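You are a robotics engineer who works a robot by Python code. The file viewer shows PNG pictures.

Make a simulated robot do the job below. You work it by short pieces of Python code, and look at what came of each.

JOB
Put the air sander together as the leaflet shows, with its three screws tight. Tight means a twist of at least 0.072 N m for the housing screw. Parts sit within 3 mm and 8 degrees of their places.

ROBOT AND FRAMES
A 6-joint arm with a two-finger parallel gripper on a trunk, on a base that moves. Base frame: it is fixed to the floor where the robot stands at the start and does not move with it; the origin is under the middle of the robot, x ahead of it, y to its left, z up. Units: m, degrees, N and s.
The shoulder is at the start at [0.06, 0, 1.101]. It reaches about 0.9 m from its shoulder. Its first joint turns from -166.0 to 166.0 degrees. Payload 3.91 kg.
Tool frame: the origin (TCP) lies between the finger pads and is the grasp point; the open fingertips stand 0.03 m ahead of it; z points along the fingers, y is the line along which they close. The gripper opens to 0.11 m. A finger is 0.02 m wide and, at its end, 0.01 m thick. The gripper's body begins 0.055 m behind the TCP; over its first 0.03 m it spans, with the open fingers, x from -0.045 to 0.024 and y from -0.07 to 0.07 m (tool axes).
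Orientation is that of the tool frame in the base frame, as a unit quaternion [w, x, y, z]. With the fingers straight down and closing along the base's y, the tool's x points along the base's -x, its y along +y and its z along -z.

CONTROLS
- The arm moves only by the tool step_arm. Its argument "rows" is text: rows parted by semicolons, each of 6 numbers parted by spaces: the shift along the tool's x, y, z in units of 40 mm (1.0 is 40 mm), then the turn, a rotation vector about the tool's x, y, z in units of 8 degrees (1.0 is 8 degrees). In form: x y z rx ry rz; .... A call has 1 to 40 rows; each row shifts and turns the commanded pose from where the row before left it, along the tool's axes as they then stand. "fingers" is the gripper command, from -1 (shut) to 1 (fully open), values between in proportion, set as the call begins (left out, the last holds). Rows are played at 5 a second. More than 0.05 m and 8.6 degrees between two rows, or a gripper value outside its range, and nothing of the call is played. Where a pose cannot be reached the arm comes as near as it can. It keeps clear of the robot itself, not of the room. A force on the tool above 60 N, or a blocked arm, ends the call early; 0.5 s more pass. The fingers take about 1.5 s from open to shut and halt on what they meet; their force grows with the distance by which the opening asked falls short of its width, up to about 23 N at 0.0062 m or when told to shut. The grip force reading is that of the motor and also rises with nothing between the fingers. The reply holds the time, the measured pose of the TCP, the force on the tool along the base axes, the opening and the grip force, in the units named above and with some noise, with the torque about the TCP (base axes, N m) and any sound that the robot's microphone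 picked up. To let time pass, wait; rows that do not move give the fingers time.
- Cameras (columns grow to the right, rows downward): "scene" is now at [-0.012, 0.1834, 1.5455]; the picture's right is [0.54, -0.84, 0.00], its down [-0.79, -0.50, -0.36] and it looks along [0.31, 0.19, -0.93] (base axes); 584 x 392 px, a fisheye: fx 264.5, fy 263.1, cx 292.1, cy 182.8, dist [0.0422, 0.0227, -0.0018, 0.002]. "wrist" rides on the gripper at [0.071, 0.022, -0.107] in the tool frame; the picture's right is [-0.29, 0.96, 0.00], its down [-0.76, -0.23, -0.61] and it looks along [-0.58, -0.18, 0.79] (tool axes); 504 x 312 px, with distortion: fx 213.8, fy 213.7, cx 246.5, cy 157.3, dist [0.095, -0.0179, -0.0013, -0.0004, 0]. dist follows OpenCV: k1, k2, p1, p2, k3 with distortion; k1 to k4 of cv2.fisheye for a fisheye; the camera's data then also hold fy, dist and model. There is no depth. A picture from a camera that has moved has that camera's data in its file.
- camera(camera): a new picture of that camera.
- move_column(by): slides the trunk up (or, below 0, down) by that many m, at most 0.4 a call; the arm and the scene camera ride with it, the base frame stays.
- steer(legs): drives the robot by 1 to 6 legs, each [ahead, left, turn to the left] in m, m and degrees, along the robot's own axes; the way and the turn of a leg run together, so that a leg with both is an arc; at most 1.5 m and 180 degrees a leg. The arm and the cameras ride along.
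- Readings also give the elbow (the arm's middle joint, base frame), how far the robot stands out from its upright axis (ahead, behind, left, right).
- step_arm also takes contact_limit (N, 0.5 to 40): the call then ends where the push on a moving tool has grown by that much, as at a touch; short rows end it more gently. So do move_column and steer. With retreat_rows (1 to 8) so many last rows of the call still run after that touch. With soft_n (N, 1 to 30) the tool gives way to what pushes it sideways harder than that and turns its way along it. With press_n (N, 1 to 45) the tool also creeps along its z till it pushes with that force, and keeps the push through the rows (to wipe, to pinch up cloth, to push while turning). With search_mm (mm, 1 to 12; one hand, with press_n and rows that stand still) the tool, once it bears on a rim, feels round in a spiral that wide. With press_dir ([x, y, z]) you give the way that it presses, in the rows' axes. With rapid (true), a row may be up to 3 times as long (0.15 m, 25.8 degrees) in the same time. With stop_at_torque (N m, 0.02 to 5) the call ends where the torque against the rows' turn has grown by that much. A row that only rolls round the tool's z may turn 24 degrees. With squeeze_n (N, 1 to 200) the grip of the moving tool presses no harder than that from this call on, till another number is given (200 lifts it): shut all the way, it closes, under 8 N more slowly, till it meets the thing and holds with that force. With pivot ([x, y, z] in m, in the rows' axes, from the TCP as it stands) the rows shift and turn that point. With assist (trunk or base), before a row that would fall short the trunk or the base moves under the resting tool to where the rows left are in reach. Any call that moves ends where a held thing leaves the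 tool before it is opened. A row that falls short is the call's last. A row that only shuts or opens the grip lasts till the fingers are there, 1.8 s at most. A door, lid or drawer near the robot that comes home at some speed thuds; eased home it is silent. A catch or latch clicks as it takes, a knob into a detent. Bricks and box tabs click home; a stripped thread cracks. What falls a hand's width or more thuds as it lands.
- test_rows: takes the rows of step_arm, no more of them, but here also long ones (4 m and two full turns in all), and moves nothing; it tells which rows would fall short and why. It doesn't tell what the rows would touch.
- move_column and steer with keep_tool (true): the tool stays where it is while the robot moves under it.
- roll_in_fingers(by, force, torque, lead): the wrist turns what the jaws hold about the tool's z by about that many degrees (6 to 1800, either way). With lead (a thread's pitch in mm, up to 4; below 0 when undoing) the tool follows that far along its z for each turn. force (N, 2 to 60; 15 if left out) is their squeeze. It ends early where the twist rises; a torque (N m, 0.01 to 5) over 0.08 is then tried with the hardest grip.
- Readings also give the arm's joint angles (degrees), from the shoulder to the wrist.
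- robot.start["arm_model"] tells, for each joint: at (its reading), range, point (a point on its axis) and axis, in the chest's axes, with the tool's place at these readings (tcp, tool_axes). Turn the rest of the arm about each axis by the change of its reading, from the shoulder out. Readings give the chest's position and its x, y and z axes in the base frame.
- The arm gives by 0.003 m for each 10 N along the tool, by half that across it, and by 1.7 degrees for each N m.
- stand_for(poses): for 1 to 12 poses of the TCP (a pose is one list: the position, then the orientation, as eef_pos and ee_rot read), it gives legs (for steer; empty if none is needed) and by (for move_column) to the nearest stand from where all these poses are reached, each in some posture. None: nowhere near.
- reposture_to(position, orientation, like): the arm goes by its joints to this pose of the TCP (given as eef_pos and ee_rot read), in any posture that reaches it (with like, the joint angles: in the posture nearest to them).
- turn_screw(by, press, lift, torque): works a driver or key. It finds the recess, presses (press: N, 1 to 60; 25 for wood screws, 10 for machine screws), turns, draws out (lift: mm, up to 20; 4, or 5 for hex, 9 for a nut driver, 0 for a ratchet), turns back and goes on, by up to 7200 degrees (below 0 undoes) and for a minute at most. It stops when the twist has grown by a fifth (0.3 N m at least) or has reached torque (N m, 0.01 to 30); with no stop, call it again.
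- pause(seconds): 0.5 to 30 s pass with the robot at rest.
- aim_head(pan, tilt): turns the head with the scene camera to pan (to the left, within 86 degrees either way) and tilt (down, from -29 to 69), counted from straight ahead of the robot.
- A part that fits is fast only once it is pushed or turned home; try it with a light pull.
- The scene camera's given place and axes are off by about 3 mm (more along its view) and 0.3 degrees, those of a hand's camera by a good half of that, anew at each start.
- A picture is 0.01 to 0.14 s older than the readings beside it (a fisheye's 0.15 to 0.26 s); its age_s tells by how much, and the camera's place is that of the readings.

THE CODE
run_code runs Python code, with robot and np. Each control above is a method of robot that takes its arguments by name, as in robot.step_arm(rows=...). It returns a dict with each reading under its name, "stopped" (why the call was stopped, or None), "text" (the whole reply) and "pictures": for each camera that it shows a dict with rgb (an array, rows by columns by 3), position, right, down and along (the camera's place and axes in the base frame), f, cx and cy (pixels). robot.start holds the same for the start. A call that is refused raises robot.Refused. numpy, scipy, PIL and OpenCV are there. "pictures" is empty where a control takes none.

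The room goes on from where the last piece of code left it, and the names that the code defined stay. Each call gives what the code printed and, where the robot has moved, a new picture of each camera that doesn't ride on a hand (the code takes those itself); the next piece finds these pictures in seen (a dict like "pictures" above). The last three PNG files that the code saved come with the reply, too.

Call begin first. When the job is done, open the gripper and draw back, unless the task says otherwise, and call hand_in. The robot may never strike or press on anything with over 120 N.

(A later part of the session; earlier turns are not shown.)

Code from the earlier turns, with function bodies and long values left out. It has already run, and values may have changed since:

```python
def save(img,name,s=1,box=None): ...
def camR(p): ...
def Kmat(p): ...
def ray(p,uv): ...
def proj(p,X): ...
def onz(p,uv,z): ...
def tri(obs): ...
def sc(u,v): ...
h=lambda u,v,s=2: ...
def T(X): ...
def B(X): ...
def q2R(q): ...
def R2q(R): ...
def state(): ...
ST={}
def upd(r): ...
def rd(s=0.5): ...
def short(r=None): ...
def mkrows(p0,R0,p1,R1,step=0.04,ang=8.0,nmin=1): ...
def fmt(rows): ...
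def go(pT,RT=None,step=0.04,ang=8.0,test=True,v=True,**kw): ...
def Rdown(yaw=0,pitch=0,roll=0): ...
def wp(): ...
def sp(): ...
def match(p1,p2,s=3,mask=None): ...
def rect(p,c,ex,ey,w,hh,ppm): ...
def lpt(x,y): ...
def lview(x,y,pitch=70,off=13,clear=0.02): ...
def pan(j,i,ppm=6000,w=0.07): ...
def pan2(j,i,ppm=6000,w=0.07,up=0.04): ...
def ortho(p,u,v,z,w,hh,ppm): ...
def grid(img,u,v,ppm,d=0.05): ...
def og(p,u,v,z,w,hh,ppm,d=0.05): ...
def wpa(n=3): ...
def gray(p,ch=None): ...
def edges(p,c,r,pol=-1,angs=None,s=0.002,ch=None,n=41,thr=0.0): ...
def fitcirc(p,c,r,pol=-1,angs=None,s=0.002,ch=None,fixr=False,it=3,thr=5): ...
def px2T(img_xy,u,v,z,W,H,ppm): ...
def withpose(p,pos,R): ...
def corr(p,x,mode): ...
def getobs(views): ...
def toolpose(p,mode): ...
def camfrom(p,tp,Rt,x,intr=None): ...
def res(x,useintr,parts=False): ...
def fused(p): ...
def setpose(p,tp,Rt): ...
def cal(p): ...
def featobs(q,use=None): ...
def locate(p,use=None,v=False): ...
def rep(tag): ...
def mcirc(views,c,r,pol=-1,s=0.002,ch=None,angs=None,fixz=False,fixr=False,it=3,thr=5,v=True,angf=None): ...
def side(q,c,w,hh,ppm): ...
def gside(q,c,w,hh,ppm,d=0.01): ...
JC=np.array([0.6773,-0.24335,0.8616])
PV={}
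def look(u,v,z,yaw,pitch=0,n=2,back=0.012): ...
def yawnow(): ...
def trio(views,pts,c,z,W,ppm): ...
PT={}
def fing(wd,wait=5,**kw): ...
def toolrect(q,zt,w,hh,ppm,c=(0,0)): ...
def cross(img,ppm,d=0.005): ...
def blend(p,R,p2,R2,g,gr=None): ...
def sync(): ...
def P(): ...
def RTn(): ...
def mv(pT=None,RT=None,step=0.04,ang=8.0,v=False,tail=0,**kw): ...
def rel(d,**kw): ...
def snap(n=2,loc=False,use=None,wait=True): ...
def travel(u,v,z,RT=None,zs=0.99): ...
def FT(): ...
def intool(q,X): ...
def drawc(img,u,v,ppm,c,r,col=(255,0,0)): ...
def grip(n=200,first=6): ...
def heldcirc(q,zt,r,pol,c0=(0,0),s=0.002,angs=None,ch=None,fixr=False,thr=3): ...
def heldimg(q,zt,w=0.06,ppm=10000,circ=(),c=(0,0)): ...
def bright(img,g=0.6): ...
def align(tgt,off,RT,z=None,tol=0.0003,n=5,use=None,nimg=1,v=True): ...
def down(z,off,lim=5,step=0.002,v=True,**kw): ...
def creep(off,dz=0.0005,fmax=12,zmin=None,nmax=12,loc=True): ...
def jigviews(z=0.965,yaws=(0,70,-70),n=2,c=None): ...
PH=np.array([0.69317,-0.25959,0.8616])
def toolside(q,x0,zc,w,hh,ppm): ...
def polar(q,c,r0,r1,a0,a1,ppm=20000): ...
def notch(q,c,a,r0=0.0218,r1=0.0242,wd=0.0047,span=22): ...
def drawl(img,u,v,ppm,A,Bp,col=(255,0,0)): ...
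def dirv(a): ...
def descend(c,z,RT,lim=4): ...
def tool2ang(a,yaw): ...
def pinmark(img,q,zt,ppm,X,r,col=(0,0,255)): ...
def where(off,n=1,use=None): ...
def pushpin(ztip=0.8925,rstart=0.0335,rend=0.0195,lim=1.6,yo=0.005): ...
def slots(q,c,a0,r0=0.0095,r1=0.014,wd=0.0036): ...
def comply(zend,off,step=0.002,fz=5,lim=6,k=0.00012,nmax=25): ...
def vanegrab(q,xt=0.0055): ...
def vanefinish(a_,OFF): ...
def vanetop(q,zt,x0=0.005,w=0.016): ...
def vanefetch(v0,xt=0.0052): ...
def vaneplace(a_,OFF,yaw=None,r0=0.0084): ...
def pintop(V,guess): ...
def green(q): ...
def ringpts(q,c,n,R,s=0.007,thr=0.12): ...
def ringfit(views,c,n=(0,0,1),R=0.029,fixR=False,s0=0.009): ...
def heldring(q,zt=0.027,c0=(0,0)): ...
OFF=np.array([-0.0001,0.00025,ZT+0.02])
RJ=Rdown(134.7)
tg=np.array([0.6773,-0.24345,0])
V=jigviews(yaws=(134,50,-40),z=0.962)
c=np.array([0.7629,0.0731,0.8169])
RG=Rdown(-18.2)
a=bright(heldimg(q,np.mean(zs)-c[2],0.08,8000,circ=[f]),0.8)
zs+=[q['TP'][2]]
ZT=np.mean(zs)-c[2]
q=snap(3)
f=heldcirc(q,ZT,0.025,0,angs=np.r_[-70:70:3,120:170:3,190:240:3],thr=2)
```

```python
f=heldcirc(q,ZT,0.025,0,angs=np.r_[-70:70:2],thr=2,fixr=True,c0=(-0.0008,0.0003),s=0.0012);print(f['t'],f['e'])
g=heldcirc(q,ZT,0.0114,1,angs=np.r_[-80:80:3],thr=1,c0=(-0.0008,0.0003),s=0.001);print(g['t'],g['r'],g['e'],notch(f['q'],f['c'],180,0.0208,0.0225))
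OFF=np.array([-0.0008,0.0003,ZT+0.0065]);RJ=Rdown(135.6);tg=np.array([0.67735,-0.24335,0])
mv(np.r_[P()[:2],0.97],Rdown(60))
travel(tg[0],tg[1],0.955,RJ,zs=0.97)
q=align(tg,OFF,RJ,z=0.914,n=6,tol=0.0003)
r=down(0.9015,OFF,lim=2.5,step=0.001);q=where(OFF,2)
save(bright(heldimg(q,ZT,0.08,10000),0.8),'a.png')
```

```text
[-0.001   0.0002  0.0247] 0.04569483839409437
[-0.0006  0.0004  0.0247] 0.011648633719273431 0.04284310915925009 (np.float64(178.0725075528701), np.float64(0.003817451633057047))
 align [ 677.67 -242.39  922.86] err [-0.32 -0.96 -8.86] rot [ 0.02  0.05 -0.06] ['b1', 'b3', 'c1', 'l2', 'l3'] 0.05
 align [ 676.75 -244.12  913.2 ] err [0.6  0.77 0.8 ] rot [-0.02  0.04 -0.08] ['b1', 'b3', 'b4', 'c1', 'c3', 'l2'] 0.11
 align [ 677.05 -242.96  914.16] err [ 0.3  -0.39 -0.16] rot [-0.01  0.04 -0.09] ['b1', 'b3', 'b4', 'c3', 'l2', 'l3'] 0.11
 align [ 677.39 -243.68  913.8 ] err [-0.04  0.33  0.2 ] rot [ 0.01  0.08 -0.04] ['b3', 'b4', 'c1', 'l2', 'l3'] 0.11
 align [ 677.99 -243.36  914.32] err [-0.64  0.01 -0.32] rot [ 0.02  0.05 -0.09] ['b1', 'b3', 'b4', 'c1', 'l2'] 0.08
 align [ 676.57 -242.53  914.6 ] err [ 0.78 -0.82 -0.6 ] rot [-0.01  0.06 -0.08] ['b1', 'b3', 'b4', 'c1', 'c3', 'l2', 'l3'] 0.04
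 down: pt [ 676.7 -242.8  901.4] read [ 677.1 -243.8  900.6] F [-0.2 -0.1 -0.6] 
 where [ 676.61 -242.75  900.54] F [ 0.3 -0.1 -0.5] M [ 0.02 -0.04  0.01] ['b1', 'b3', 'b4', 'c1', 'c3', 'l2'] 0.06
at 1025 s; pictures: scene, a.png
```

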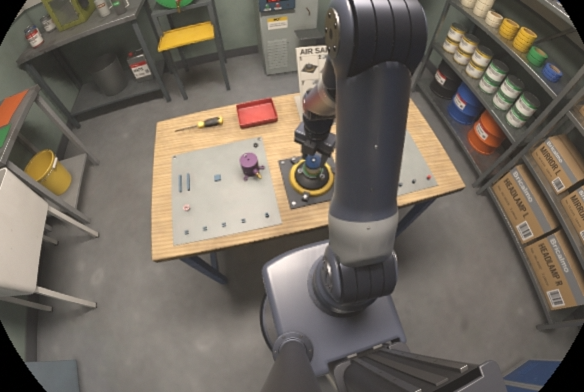

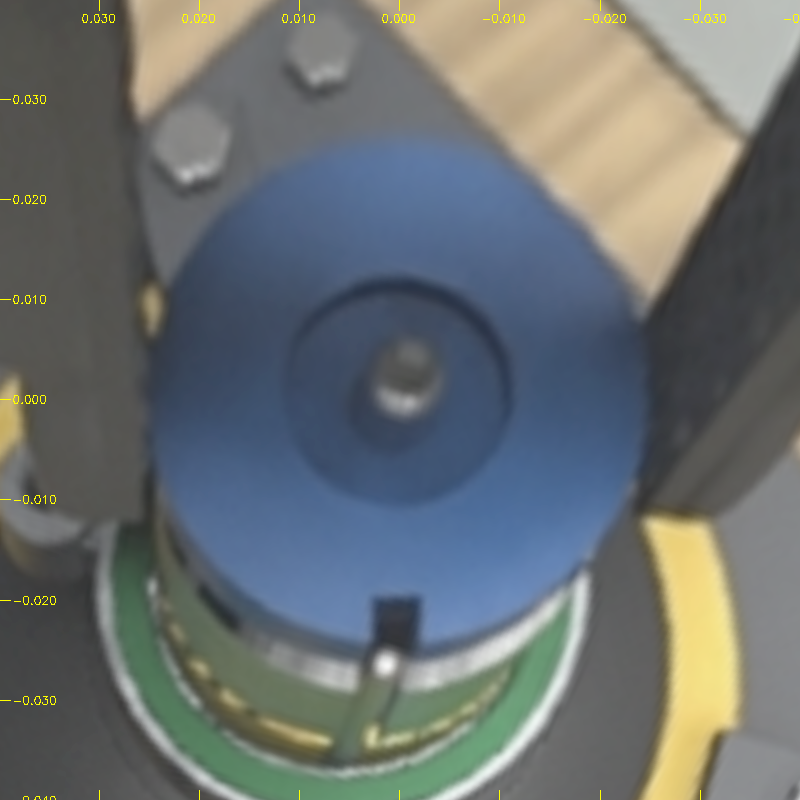

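```python
rel([0.0004,-0.0004,-0.0003])
r=down(0.8915,OFF,lim=2.5,step=0.0007);q=where(OFF,2)
a=bright(heldimg(q,ZT,0.08,6000),0.8)
X=q['TP']+q['TR']@OFF
if X[2]<0.8947:
    r=creep(OFF,dz=0.0004,fmax=0.5,nmax=4)
    fing(0.06,6);short()
    rel([0,0,0.045],step=0.008,contact_limit=4)
    fing(0.09,3)
    V=jigviews(yaws=(134,50,-40),z=0.965)
    save(np.hstack([og(q,*JC[:2],0.9,0.08,0.08,5500,0.01) for q in V]),'b.png')
    cC,_=mcirc(V,[*JC[:2],0.9],0.025,0,s=0.0015)
save(a,'a.png')
```

```text
t 1028.5 TCP(T) [ 0.6775 -0.2448  0.9247] z [-0.001 -0.001 -1.   ] x [ 0.717 -0.697 -0.   ] F [ 0.3 -0.1  0.5] M [-0.    0.04 -0.02] w 0.0492 gf 22.4 J [6.7, 35.8, 0.0, 107.2, 0.1, 36.9, -141.7] STOP stopped in row 13: the force on the tool changed by as much as was asked; the commanded pose now lies on the row's line, as far along as the tool got
   >> joints allow a turn about the tool's z of: [310.0, -30.0] | stopped in row 13: the force on the tool changed by as much as was asked; the commanded pose now lies on the row's line, as far along as the tool got
 down: pt [ 677.1 -243.3  893.5] read [ 676.8 -244.4  893.5] F [ 0.3 -0.1  0.5] STOP
 where [ 676.83 -243.02  893.8 ] F [0.  0.2 0.6] M [-0.01  0.01  0.04] ['b1', 'b3', 'b4', 'c1', 'c3', 'l2'] 0.05
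  cmd z 893.4 [ 676.84 -243.04  893.82] n6 F [-0.3  0.1  0.2] M [-0.01  0.02 -0.01] w 0.0492 
  cmd z 893.0 [ 677.15 -242.9   893.7 ] n6 F [-1.  -0.1  3.9] M [-0.02  0.04  0.02] w 0.0492 
t 1032.7 TCP(T) [ 0.678  -0.2439  0.9265] z [-0.001 -0.001 -1.   ] x [ 0.717 -0.697 -0.   ] F [ 0.6 -0.6 -0.4] M [-0.02 -0.01 -0.03] w 0.0601 gf 0.0 J [6.6, 35.9, 0.0, 107.0, 0.0, 37.1, -141.5]  
   >> mean force: [0.0, -0.33, 0.21] | joints allow a turn about the tool's z of: [310.0, -30.0]
circle c [ 677.57 -242.87  900.53] r 25.09 n 180 med 0.13
at 1044 s; pictures: scene, b.png, a.png
```

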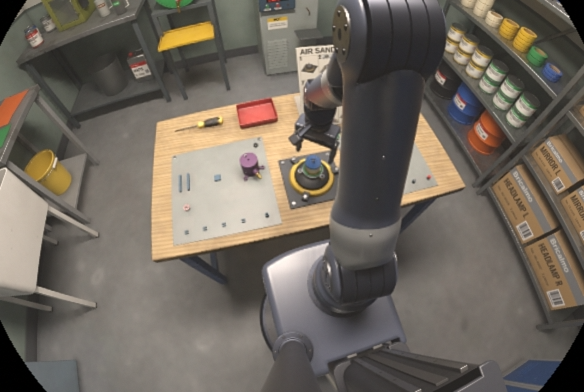

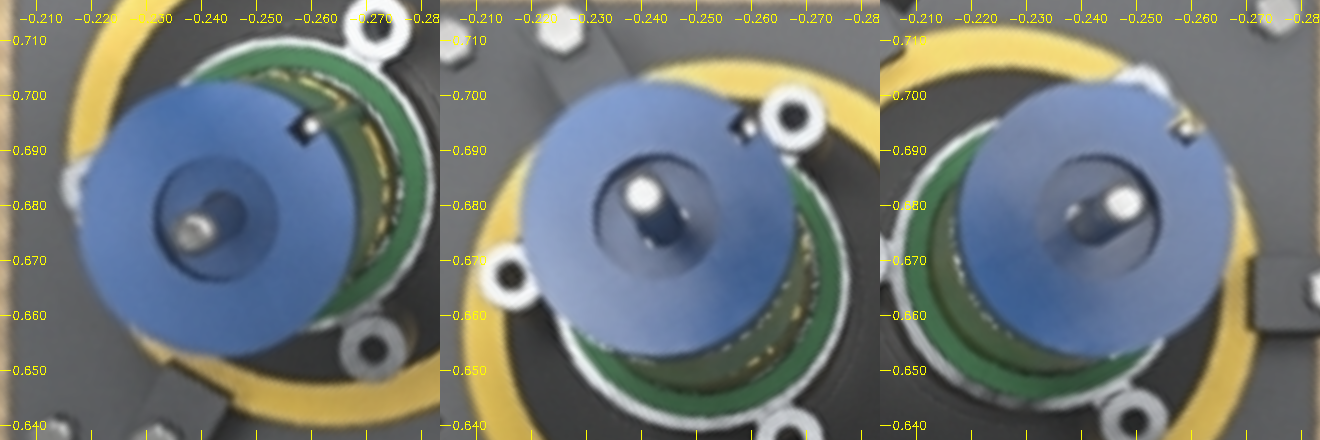

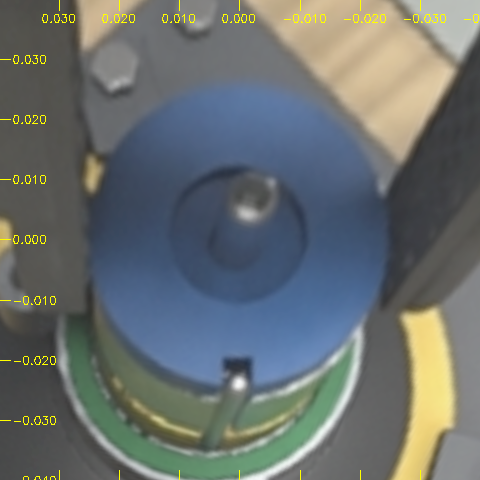

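```python
c=np.array([0.6676,0.1811,0.8102]);RG=Rdown(0)
fing(0.036,2)
travel(c[0],c[1],0.865,RG,zs=0.965)
RED=[1,-0.5,-0.5]
q=descend(c,0.837,RG);zs=[q['TP'][2],P()[2]]
def rbfit(q,zt):
    f=heldcirc(q,zt,0.0088,-1,ch=RED,thr=1,s=0.0018);print('  rb',f['t'],'%.4f %.2f'%(f['r'],f['e']));return f
f=rbfit(q,np.mean(zs)-c[2])
if np.hypot(f['t'][0],f['t'][1]-0.0003)>0.001:
    rel(RTn()@np.array([f['t'][0],f['t'][1]-0.0003,0])*0.8,tail=2);q=snap(1);zs+=[q['TP'][2]];f=rbfit(q,np.mean(zs)-c[2])
grip(n=15);q=snap(1);zs+=[q['TP'][2]];ZT=np.mean(zs)-c[2];print(ZT,zs);f=rbfit(q,ZT)
rel([0,0,0.02],step=0.005);rel([0,0,0.08])
q=snap(3);f=rbfit(q,ZT)
save(bright(heldimg(q,ZT,0.05,14000,circ=[f]),0.8),'a.png')
```

```text
at [0.6669 0.1812 0.8368] [0.6673 0.1812 0.837 ] F [-0.  -0.2  0. ]
  rb [-0.0005  0.0008  0.0267] 0.0090 0.11
t 1058.2 TCP(T) [0.6672 0.1806 0.8386] z [ 0.002 -0.001 -1.   ] x [-1.    -0.006 -0.002] F [ 0.3 -0.5 -0.8] M [ 0.01 -0.   -0.02] w 0.0206 gf 12.7 J [-46.6, 62.0, 0.0, 72.8, 0.0, 45.0, 47.1]  
   >> mean force: [-0.04, -0.2, -0.12] | joints allow a turn about the tool's z of: [120.0, -220.0]
0.027017125072610226 [np.float64(0.8368351978592865), np.float64(0.8369553192507503), np.float64(0.8378608581077935)]
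  rb [-0.0008  0.0003  0.027 ] 0.0090 0.11
  rb [-0.0008  0.0003  0.027 ] 0.0090 0.14
at 1061 s; pictures: scene, a.png
```

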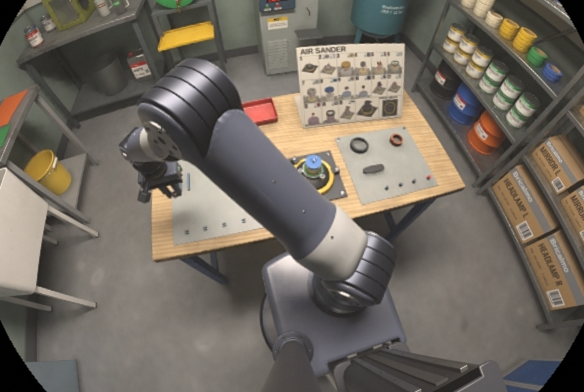

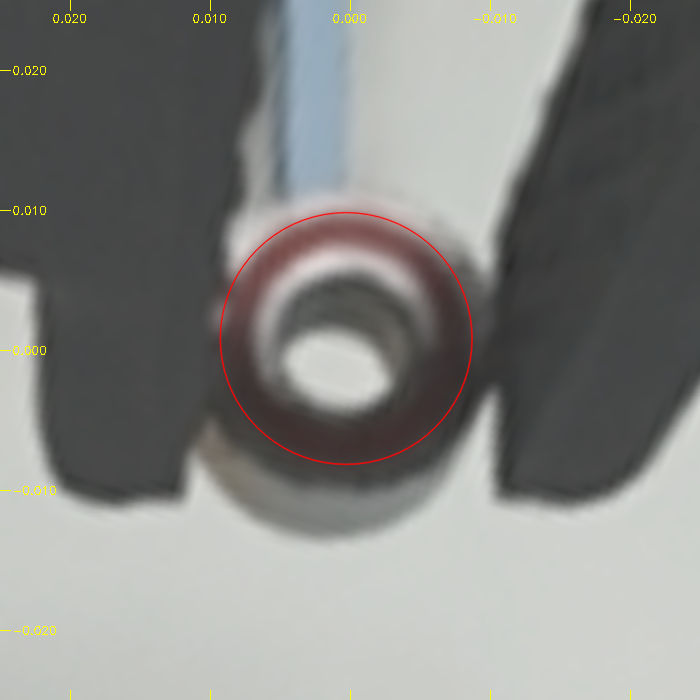

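```python
OFF=np.array([-0.0006,0.0003,ZT+0.007]);RJ=Rdown(0);tg=np.array([0.67745,-0.24315,0])
travel(tg[0],tg[1],0.955,RJ,zs=0.965)
q=align(tg,OFF,RJ,z=0.9135,n=6,tol=0.00035)
r=down(0.903,OFF,lim=2.5,step=0.001);q=where(OFF,2)
a=bright(heldimg(q,ZT,0.05,12000),0.8)
if not r['stopped']:
    q=align(tg,OFF,RJ,z=0.9025,n=5,tol=0.0003)
    r=down(0.896,OFF,lim=3,step=0.0007);q=where(OFF,2)
save(np.hstack([a,bright(heldimg(q,ZT,0.05,12000),0.8)]),'a.png')
```

```text
align [ 678.24 -242.12  922.12] err [-0.79 -1.03 -8.62] rot [ 0.1  -0.08  0.22] ['b1', 'c1', 'c2', 'l1', 'l3'] 0.04
 align [ 677.65 -244.58  912.24] err [-0.2   1.43  1.26] rot [ 0.04 -0.08  0.18] ['b1', 'c1', 'c2', 'l1', 'l3'] 0.06
 align [ 677.26 -242.73  913.28] err [ 0.19 -0.42  0.22] rot [ 0.07 -0.07  0.21] ['b1', 'c1', 'c2', 'l1', 'l3'] 0.05
 align [ 677.67 -243.42  913.85] err [-0.22  0.27 -0.35] rot [ 0.07 -0.06  0.2 ] ['b1', 'c1', 'c2', 'l1', 'l3'] 0.03
t 1071.0 TCP(T) [ 0.6767 -0.245   0.9467] z [-0.003 -0.001 -1.   ] x [-1.     0.005  0.003] F [ 0.2 -0.1 -0.1] M [-0.   -0.03  0.02] w 0.0206 gf 12.9 J [6.7, 32.7, 0.0, 106.9, -0.1, 40.4, -5.6] STOP stopped in row 4: the force on the tool changed by as much as was asked; the commanded pose now lies on the row's line, as far along as the tool got
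   >> joints allow a turn about the tool's z of: [170.0, -160.0] | stopped in row 4: the force on the tool changed by as much as was asked; the commanded pose now lies on the row's line, as far along as the tool got
 down: pt [ 677.6 -243.4  912.7] read [ 677.2 -244.7  912.7] F [ 0.2 -0.1 -0.1] STOP
 where [ 677.03 -244.42  911.59] F [0.3 0.1 0.1] M [ 0.01  0.02 -0.04] ['b1', 'c2', 'l1', 'l3'] 0.04
at 1071 s; pictures: scene, a.png
```

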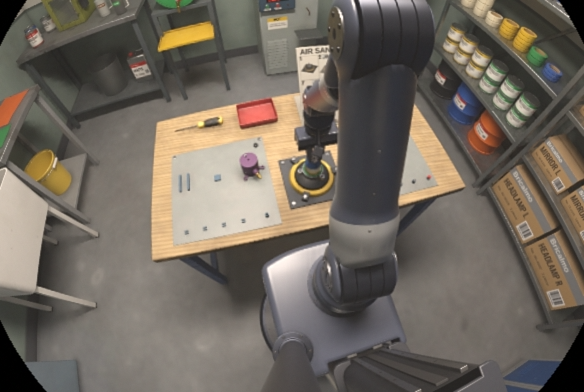

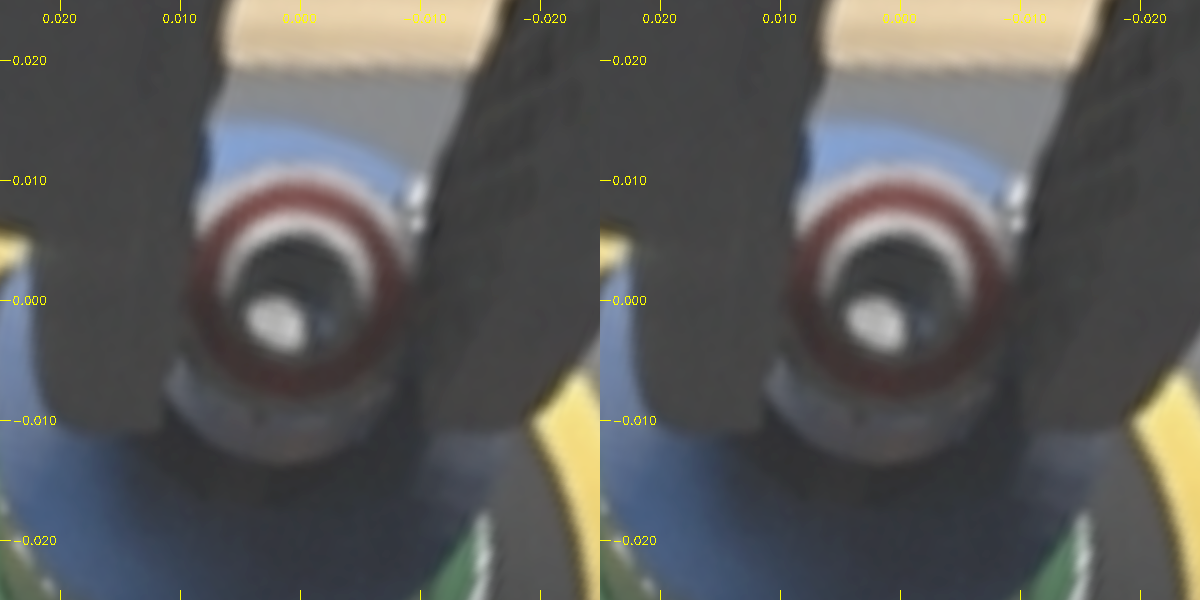

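```python
q=align(tg,OFF,RJ,z=0.912,n=6,tol=0.00035)
r=down(0.903,OFF,lim=3,step=0.001);q=where(OFF,2)
a=bright(heldimg(q,ZT,0.05,12000),0.8)
if not r['stopped']:
    q=align(tg,OFF,RJ,z=0.9025,n=5,tol=0.0003)
    r=down(0.896,OFF,lim=3,step=0.0007);q=where(OFF,2)
save(np.hstack([a,bright(heldimg(q,ZT,0.05,12000),0.8)]),'a.png')
```

```text
align [ 677.07 -244.37  911.69] err [0.38 1.22 0.31] rot [ 0.05 -0.08  0.19] ['b1', 'c1', 'c2', 'l1', 'l3'] 0.07
 align [ 677.91 -243.06  912.21] err [-0.46 -0.09 -0.21] rot [ 0.07 -0.07  0.18] ['b1', 'c1', 'c2', 'l1', 'l3'] 0.05
 align [ 677.2  -243.45  911.78] err [0.25 0.3  0.22] rot [ 0.08 -0.1   0.22] ['b1', 'c1', 'c2', 'l1', 'l3'] 0.05
 align [ 677.22 -243.45  911.78] err [0.23 0.3  0.22] rot [ 0.07 -0.09  0.23] ['b1', 'c1', 'c2', 'l1', 'l3'] 0.05
 align [ 677.49 -242.58  911.8 ] err [-0.04 -0.57  0.2 ] rot [ 0.05 -0.1   0.22] ['b1', 'c1', 'c2', 'l1', 'l3'] 0.06
 align [ 677.47 -242.58  911.8 ] err [-0.02 -0.57  0.2 ] rot [ 0.05 -0.1   0.21] ['b1', 'c1', 'c2', 'l1', 'l3'] 0.06
t 1078.0 TCP(T) [ 0.6772 -0.2425  0.9458] z [-0.001 -0.002 -1.   ] x [-1.     0.005  0.001] F [-1.3 -0.8 -0.2] M [-0.06  0.01  0.  ] w 0.0206 gf 13.4 J [6.3, 32.9, 0.0, 106.7, -0.3, 40.5, -5.2] STOP stopped in row 3: the force on the tool changed by as much as was asked; the commanded pose now lies on the row's line, as far along as the tool got
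   >> joints allow a turn about the tool's z of: [170.0, -160.0] | stopped in row 3: the force on the tool changed by as much as was asked; the commanded pose now lies on the row's line, as far along as the tool got
 down: pt [ 677.5 -242.7  911.8] read [ 677.7 -242.2  911.8] F [-1.3 -0.8 -0.2] STOP
 where [ 677.94 -242.65  911.5 ] F [-1.3 -1.   1. ] M [-0.06 -0.02  0.  ] ['b1', 'c1', 'c2', 'l1', 'l3'] 0.05
at 1078 s; pictures: scene, a.png
```

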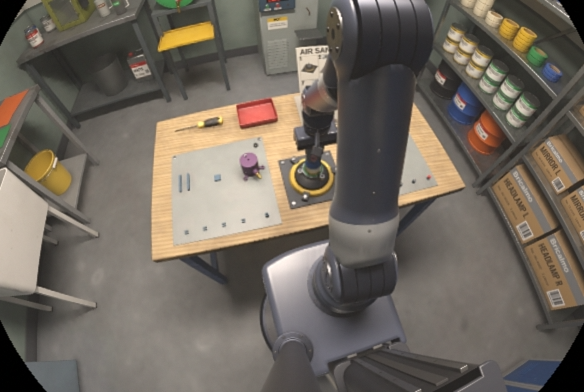

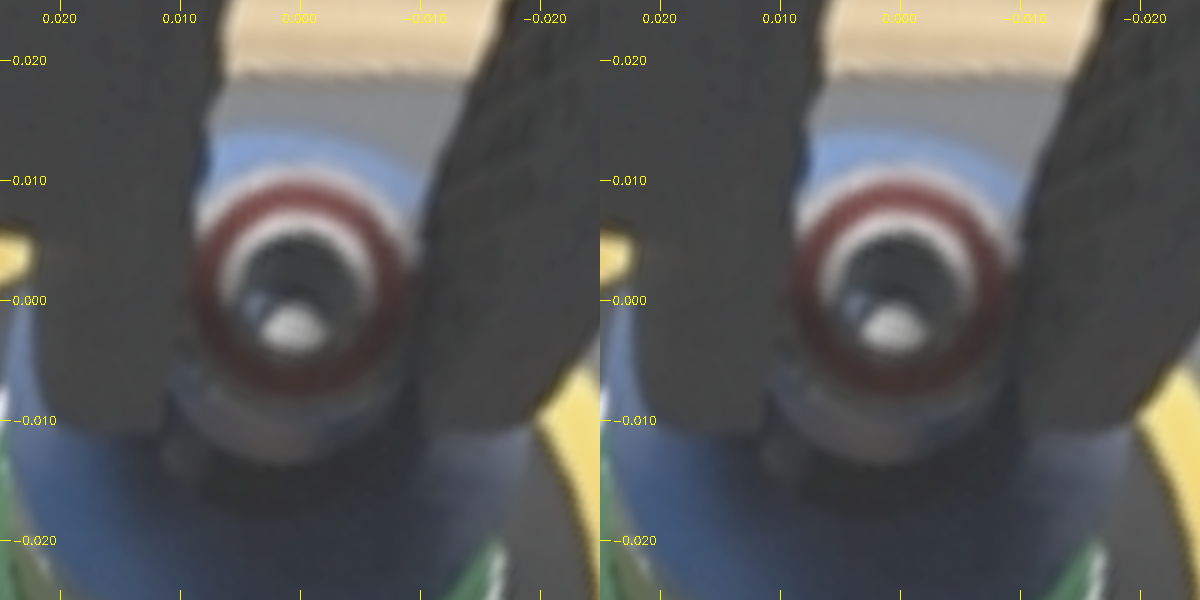

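```python
comply(0.905,OFF,step=0.0007,fz=4,k=0.00025,nmax=12)
q=where(OFF,2)
save(bright(heldimg(q,ZT,0.05,12000),0.8),'a.png')
```

```text
z 911.0 read 911.8 F [ 0.7 -1.7  1.9] M [-0.1  -0.07  0.04] w 0.0206 
  z 910.3 read 910.6 F [ 0.4 -0.8  0.4] M [ 0.01 -0.02 -0.02] w 0.0206 
  z 909.6 read 910.1 F [-0.5 -1.2  0.1] M [-0.04 -0.02 -0.02] w 0.0206 
  z 908.9 read 909.1 F [-0.6  0.2 -0.2] M [0.   0.   0.01] w 0.0206 
  z 908.4 read 910.0 F [-0.6 -0.2 -0.1] M [ 0.04  0.01 -0.01] w 0.0206 
  z 907.8 read 908.3 F [-0.6 -0.6  0.1] M [-0.02  0.04  0.  ] w 0.0206 
  z 907.0 read 906.4 F [-0.2 -0.  -0.8] M [-0.03  0.02  0.01] w 0.0206 
  z 906.4 read 906.8 F [0.  0.2 0. ] M [ 0.04 -0.03 -0.02] w 0.0206 
  z 905.8 read 906.8 F [ 0.  -0.1 -0.2] M [ 0.04 -0.02  0.02] w 0.0206 
  z 905.0 read 904.4 F [-1.9 -0.7 -0. ] M [-0.05  0.03  0.  ] w 0.0206 
 where [ 677.96 -243.22  904.61] F [-1.9 -0.6 -0.5] M [-0.04  0.05 -0.02] ['b1', 'c1', 'c2', 'l1', 'l3'] 0.07
at 1088 s; pictures: scene, a.png
```

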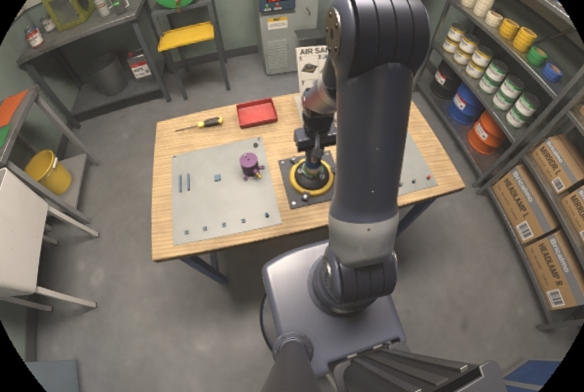

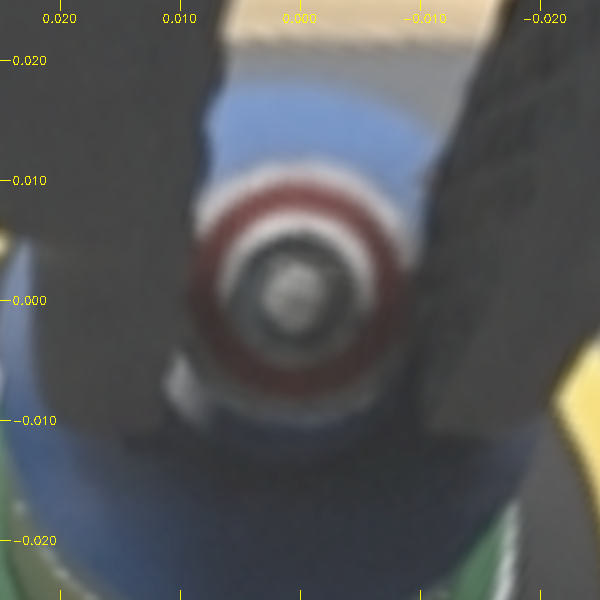

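```python
comply(0.8955,OFF,step=0.0008,fz=4,k=0.00025,nmax=14)
q=where(OFF,2)
save(bright(heldimg(q,ZT,0.05,12000),0.8),'a.png')
```

```text
z 904.0 read 905.1 F [-0.1  0.1 -0. ] M [-0.02  0.01  0.  ] w 0.0206 
  z 903.4 read 905.0 F [-0.4  0.1  0.2] M [-0.02 -0.    0.02] w 0.0206 
  z 902.6 read 903.2 F [ 0.1 -0.2 -0.1] M [-0.01 -0.01  0.03] w 0.0206 
  z 901.9 read 902.0 F [-0.6  0.1 -0.1] M [-0.01  0.02 -0.04] w 0.0206 
  z 901.0 read 900.9 F [-0.   0.2 -0.1] M [ 0.02 -0.01  0.02] w 0.0206 
  z 900.3 read 900.6 F [-0.3  0.3 -0.3] M [ 0.01 -0.    0.02] w 0.0206 
  z 899.6 read 900.6 F [-0.5 -0.2 -0.2] M [-0.01 -0.01  0.02] w 0.0206 
  z 898.7 read 897.9 F [-0.1 -0.6 -0.3] M [-0.06 -0.    0.01] w 0.0206 
  z 897.9 read 898.3 F [-0.1  0.3 -0. ] M [ 0.02 -0.02  0.03] w 0.0206 
  z 897.2 read 898.2 F [-0.2 -1.2  3.7] M [-0.02 -0.04 -0.01] w 0.0206 
  z 896.4 read 898.0 F [-1.   1.4  6. ] M [0.11 0.01 0.05] w 0.0206 
 where [ 677.77 -243.41  897.4 ] F [-1.2  1.   6. ] M [ 0.04  0.02 -0.01] ['b1', 'c2', 'l1', 'l3'] 0.04
at 1099 s; pictures: scene, a.png
```

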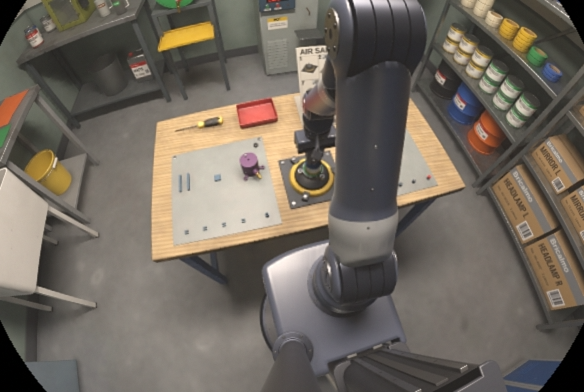

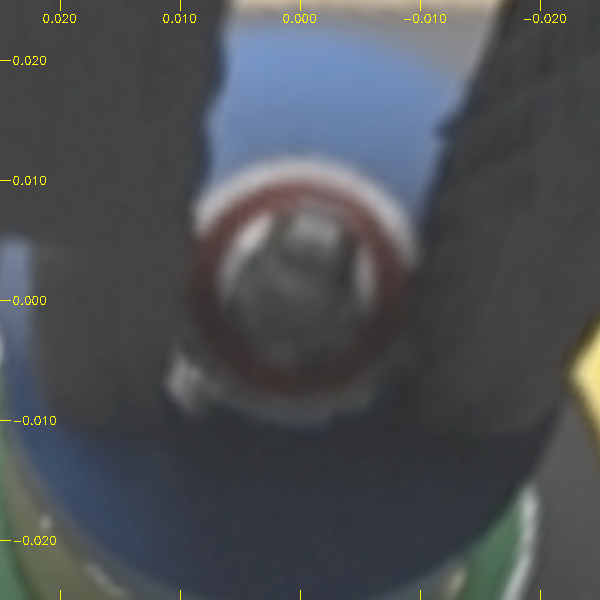

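```python
rel([0,0,0.0015],step=0.001,tail=1);print(FT())
fing(0.03,6);short()
rel([0,0,0.035],step=0.006,contact_limit=4)
fing(0.09,3,squeeze_n=200)
V=jigviews(yaws=(0,110,-100),z=0.967)
mcirc(V,[*JC[:2],0.9045],0.009,-1,ch=RED,s=0.0015,thr=2);mcirc(V,[*JC[:2],0.9005],0.025,0,s=0.0015)
mcirc(PV['rb'],PT['rb'],0.009,-1,ch=RED,s=0.0015,thr=2)
save(np.hstack([og(q,*JC[:2],0.9045,0.07,0.07,6000,0.01) for q in V]),'b.png')
c=np.array([0.8592,-0.0866,0.8111]);RG=Rdown(-90)
fing(0.032,2)
travel(c[0],c[1],0.90,RG,zs=0.967)
q=snap(2);save(bright(heldimg(q,q['TP'][2]-c[2],0.16,5000),0.8),'a.png')
```

```text
[0.4554 1.0211 0.7   ]
t 1100.8 TCP(T) [ 0.6781 -0.244   0.9318] z [ 0.007 -0.003 -1.   ] x [-1.     0.003 -0.007] F [ 0.1 -0.  -0.3] M [ 0.02 -0.01 -0.02] w 0.0296 gf 0.1 J [6.5, 34.8, 0.0, 107.3, -0.2, 37.5, -5.4]  
   >> mean force: [-0.15, -0.27, 0.22] | joints allow a turn about the tool's z of: [170.0, -160.0]
TEST: would fall short: row 8, 9, 10, 11, 12, 13, 14, 15, 16, 17, 18, 19 (row 8: joint 6 at its end (1 is at the shoulder); short by 0.001 m and 6.0 degrees; another posture of the arm reaches the last pose; with assist the robot looks for a place from which the rows are in reach)
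Traceback (most recent call last):
  File "code89", line 6, in <module>
    V=jigviews(yaws=(0,110,-100),z=0.967)
  File "code36", line 9, in jigviews
    mv([c[0],c[1],z],Rdown(y));out.append(snap(n,True))
    ~~^^^^^^^^^^^^^^^^^^^^^^^^
  File "code30", line 16, in mv
    if not t['text'].startswith('every'): print('TEST:',t['text']); raise RuntimeError('unreachable')
                                                                    ^^^^^^^^^^^^^^^^^^^^^^^^^^^^^^^^^
RuntimeError: unreachable
at 1109 s; pictures: scene
```

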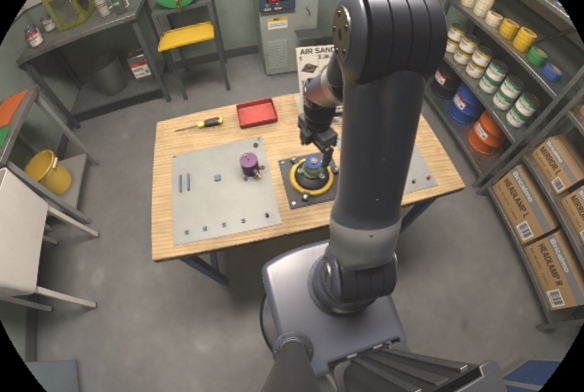

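```python
V=jigviews(yaws=(110,10,-90),z=0.967)
mcirc(V,[*JC[:2],0.9045],0.009,-1,ch=RED,s=0.0015,thr=2);mcirc(V,[*JC[:2],0.9005],0.025,0,s=0.0015)
mcirc(PV['rb'],PT['rb'],0.009,-1,ch=RED,s=0.0015,thr=2)
save(np.hstack([og(q,*JC[:2],0.9045,0.07,0.07,6000,0.01) for q in V]),'b.png')
c=np.array([0.8592,-0.0866,0.8111]);RG=Rdown(0)
fing(0.032,2)
travel(c[0],c[1],0.875,RG,zs=0.967)
q=descend(c,0.8368,RG);zs=[q['TP'][2],P()[2]]
save(bright(heldimg(q,np.mean(zs)-c[2],0.05,12000),0.7),'a.png')
```

```text
circle c [ 677.6  -243.66  906.02] r 9.04 n 180 med 0.08
circle c [ 677.44 -243.19  900.42] r 25.10 n 180 med 0.17
circle c [667.57 181.13 809.59] r 9.12 n 180 med 0.11
at [ 0.8598 -0.0868  0.8367] [ 0.8594 -0.0867  0.8368] F [ 0.   0.3 -0.1]
at 1127 s; pictures: scene, b.png, a.png
```

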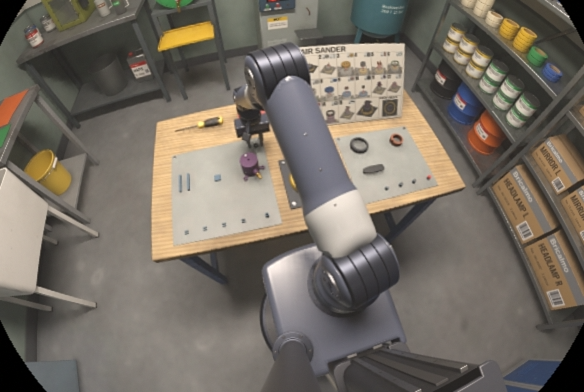

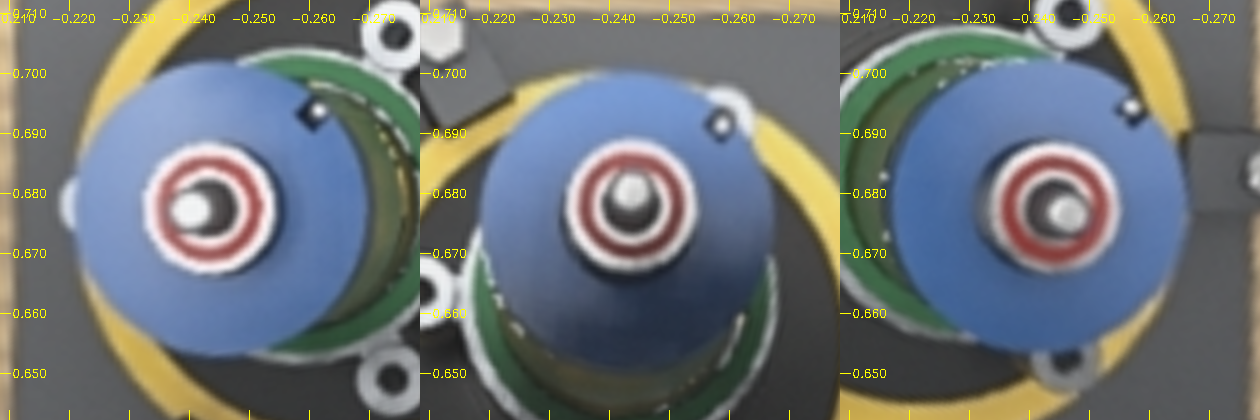

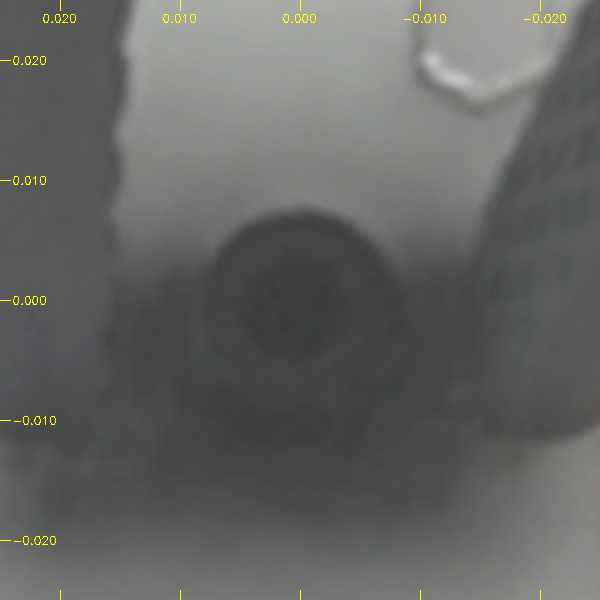

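```python
grip(n=15);q=snap(1);zs+=[q['TP'][2]];ZT=np.mean(zs)-c[2];print(ZT,zs)
rel([0,0,0.02],step=0.005);rel([0,0,0.1])
q=snap(4);f=heldcirc(q,ZT,0.0085,1,angs=np.r_[-55:55:3],c0=(0.0007,0.0003),fixr=True);print(f['t'],f['e'])
save(bright(heldimg(q,ZT,0.04,16000,circ=[f]),0.6),'a.png')
```

```text
t 1131.0 TCP(T) [ 0.8604 -0.0873  0.8364] z [ 0.002 -0.001 -1.   ] x [-1.     0.003 -0.002] F [ 0.9 -1.2  0.6] M [-0.   -0.03 -0.03] w 0.0161 gf 13.1 J [-11.6, 65.8, 0.0, 63.9, -0.1, 50.1, 12.7]  
   >> mean force: [0.19, 0.05, 0.59] | joints allow a turn about the tool's z of: [160.0, -180.0]
0.02541205868279839 [np.float64(0.8366587205712691), np.float64(0.8367505521999442), np.float64(0.8361269032771818)]
[0.0016 0.0006 0.0254] 0.0765100641252122
at 1134 s; pictures: scene, a.png
```

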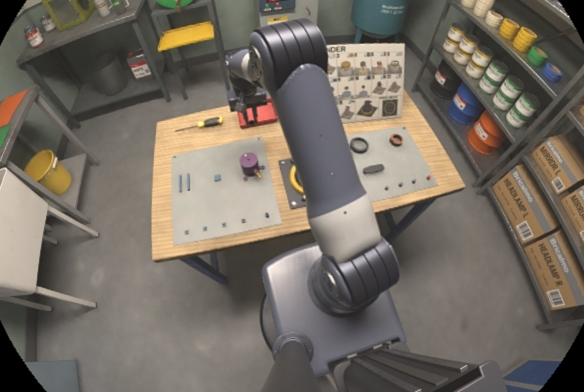

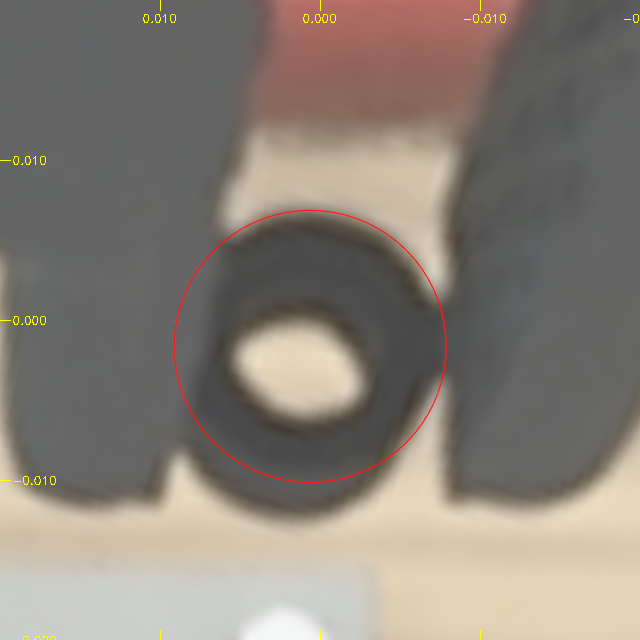

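```python
OFF=np.array([0.0015,0.0004,ZT+0.008]);RJ=Rdown(0);tg=np.array([0.67735,-0.24335,0])
travel(tg[0],tg[1],0.955,RJ,zs=0.965)
q=align(tg,OFF,RJ,z=0.914,n=6,tol=0.00035)
comply(0.9025,OFF,step=0.0008,fz=3,k=0.00025,nmax=18)
q=where(OFF,2)
save(bright(heldimg(q,ZT,0.05,12000),0.7),'a.png')
```

```text
align [ 676.42 -242.71  921.47] err [ 0.93 -0.64 -7.47] rot [ 0.06  0.08 -0.31] ['b1', 'c1', 'c2', 'l1', 'l3'] 0.05
 align [ 677.59 -243.21  913.41] err [-0.24 -0.14  0.59] rot [-0.    0.09 -0.28] ['b1', 'c1', 'c2', 'l1', 'l3'] 0.04
  z 912.7 read 912.3 F [-0.3 -0.  -0.1] M [-0.02 -0.03 -0.03] w 0.0161 
  z 911.9 read 911.9 F [-0.8  0.1  0.6] M [-0.    0.05 -0.02] w 0.0162 
  z 911.1 read 911.6 F [-0.5 -0.1  0.4] M [0. 0. 0.] w 0.0162 
  z 910.3 read 910.5 F [-0.5 -0.  -0.2] M [-0.02  0.02  0.01] w 0.0162 
  z 909.3 read 907.2 F [-0.4  0.1 -0.1] M [0.06 0.02 0.  ] w 0.0162 
  z 908.5 read 908.2 F [ 0.   0.1 -0.1] M [ 0.03 -0.01  0.02] w 0.0162 
  z 907.7 read 908.2 F [ 0.  -0.1  0.3] M [-0.01 -0.03 -0.02] w 0.0162 
  z 907.0 read 907.7 F [ 0.4 -2.5  2. ] M [-0.09  0.   -0.01] w 0.0163 ['heard: snap']
  z 906.2 read 907.7 F [-1.   0.   3.9] M [-0.02  0.07  0.02] w 0.0162 
 where [ 676.54 -243.33  906.87] F [-1.5 -0.3  3.8] M [-0.03  0.    0.02] ['b1', 'c1', 'c2', 'l1', 'l3'] 0.06
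at 1148 s; pictures: scene, a.png
```

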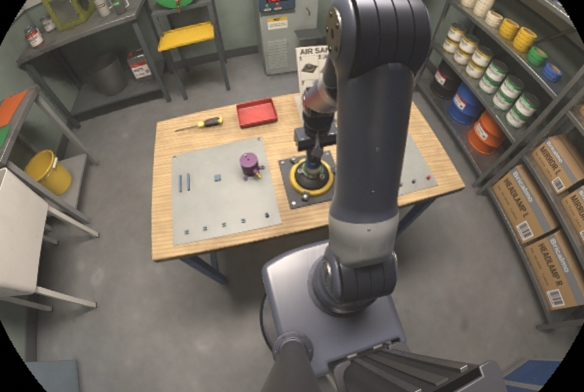

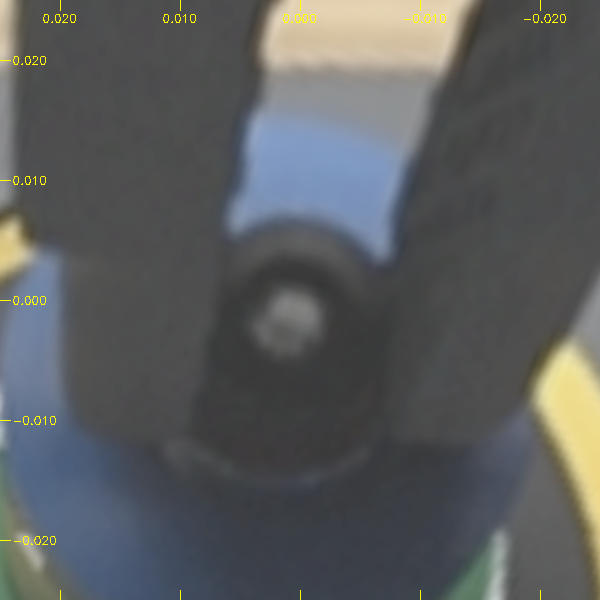

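```python
fing(0,3,squeeze_n=200)
r=creep(OFF,dz=0.0007,fmax=8,nmax=5)
q=where(OFF,1)
for k in range(8):
    rel([0,0,0.0007],tail=3);F_=FT();print(F_.round(1),[l for l in ST['r']['text'].split('\n') if 'heard' in l])
    if F_[2]<-2.5: break
q=where(OFF,1)
```

```text
cmd z 906.0 [ 676.49 -243.44  906.97] n5 F [-1.6 -0.9  7.1] M [-0.04 -0.02  0.03] w 0.0159 
  cmd z 905.3 [ 676.51 -243.4   906.81] n5 F [-1.7  1.   9. ] M [ 0.09  0.07 -0.02] w 0.0159 
 where [ 676.57 -243.34  906.7 ] F [-1.4  1.4  9.1] M [-0.05  0.03  0.  ] ['b1', 'c1', 'c2', 'l1', 'l3'] 0.05
[-2.  -0.5  6.3] []
[-0.7  1.3  4. ] []
[0.2 1.2 3.5] []
[1.9 1.5 1. ] []
[ 1.6 -1.2 -2.3] []
[ 2.4  0.8 -5.1] []
 where [ 676.5  -243.34  906.67] F [ 1.7  0.8 -5.2] M [ 0.02 -0.09 -0.05] ['b1', 'c1', 'c2', 'l1', 'l3'] 0.06
at 1157 s; pictures: scene
```

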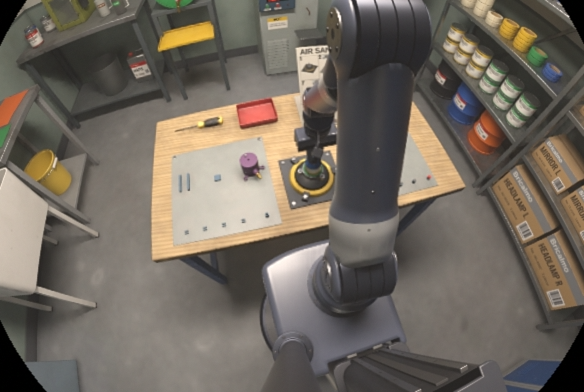

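```python
rel([0,0,-0.0012],tail=2);print(FT())
fing(0.028,6);short()
rel([0,0,0.03],step=0.006,contact_limit=4)
fing(0.09,3)
V=jigviews(yaws=(-90,10,134),z=0.97)
mcirc(V,[*JC[:2],0.9005],0.025,0,s=0.0015);PTOP=pintop(V,[0.6943,-0.2599,0.8988])
save(np.hstack([og(q,*JC[:2],0.913,0.07,0.07,6000,0.01) for q in V]),'b.png')
c=np.array([0.7621,-0.0525,0.8636]);RG=Rdown(25)
fing(0.074,2)
travel(c[0],c[1],0.915,RG,zs=0.97)
q=descend(c,0.869,RG);zs=[q['TP'][2],P()[2]]
f=heldcirc(q,np.mean(zs)-c[2],0.0292,0,thr=2,angs=np.r_[-70:70:3,110:250:3]);print(f['t'],f['r'],f['e'])
save(bright(heldimg(q,np.mean(zs)-c[2],0.12,7000,circ=[f]),0.7),'a.png')
```

```text
[ 1.1337 -1.5535 -1.83  ]
t 1159.3 TCP(T) [ 0.6788 -0.2441  0.9409] z [-0.002 -0.004 -1.   ] x [-1.     0.003  0.002] F [-0.1  0.8 -0.3] M [-0.01 -0.02 -0.01] w 0.0282 gf 0.1 J [6.5, 33.6, 0.0, 106.8, -0.2, 39.6, -5.3]  
   >> mean force: [0.23, 0.03, -0.32] | joints allow a turn about the tool's z of: [170.0, -160.0]
circle c [ 677.45 -243.2   900.51] r 25.10 n 180 med 0.15
pin top [ 694.4 -259.7  899. ] r 23.6 ang -43.8 [0.12 0.19 0.11]
at [ 0.7612 -0.051   0.8702] [ 0.7618 -0.0519  0.8695] F [-0.4 -0.  -0.2]
[-0.0002 -0.0002  0.0062] 0.029046440460956568 0.12181519120799296
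at 1183 s; pictures: scene, b.png, a.png
```

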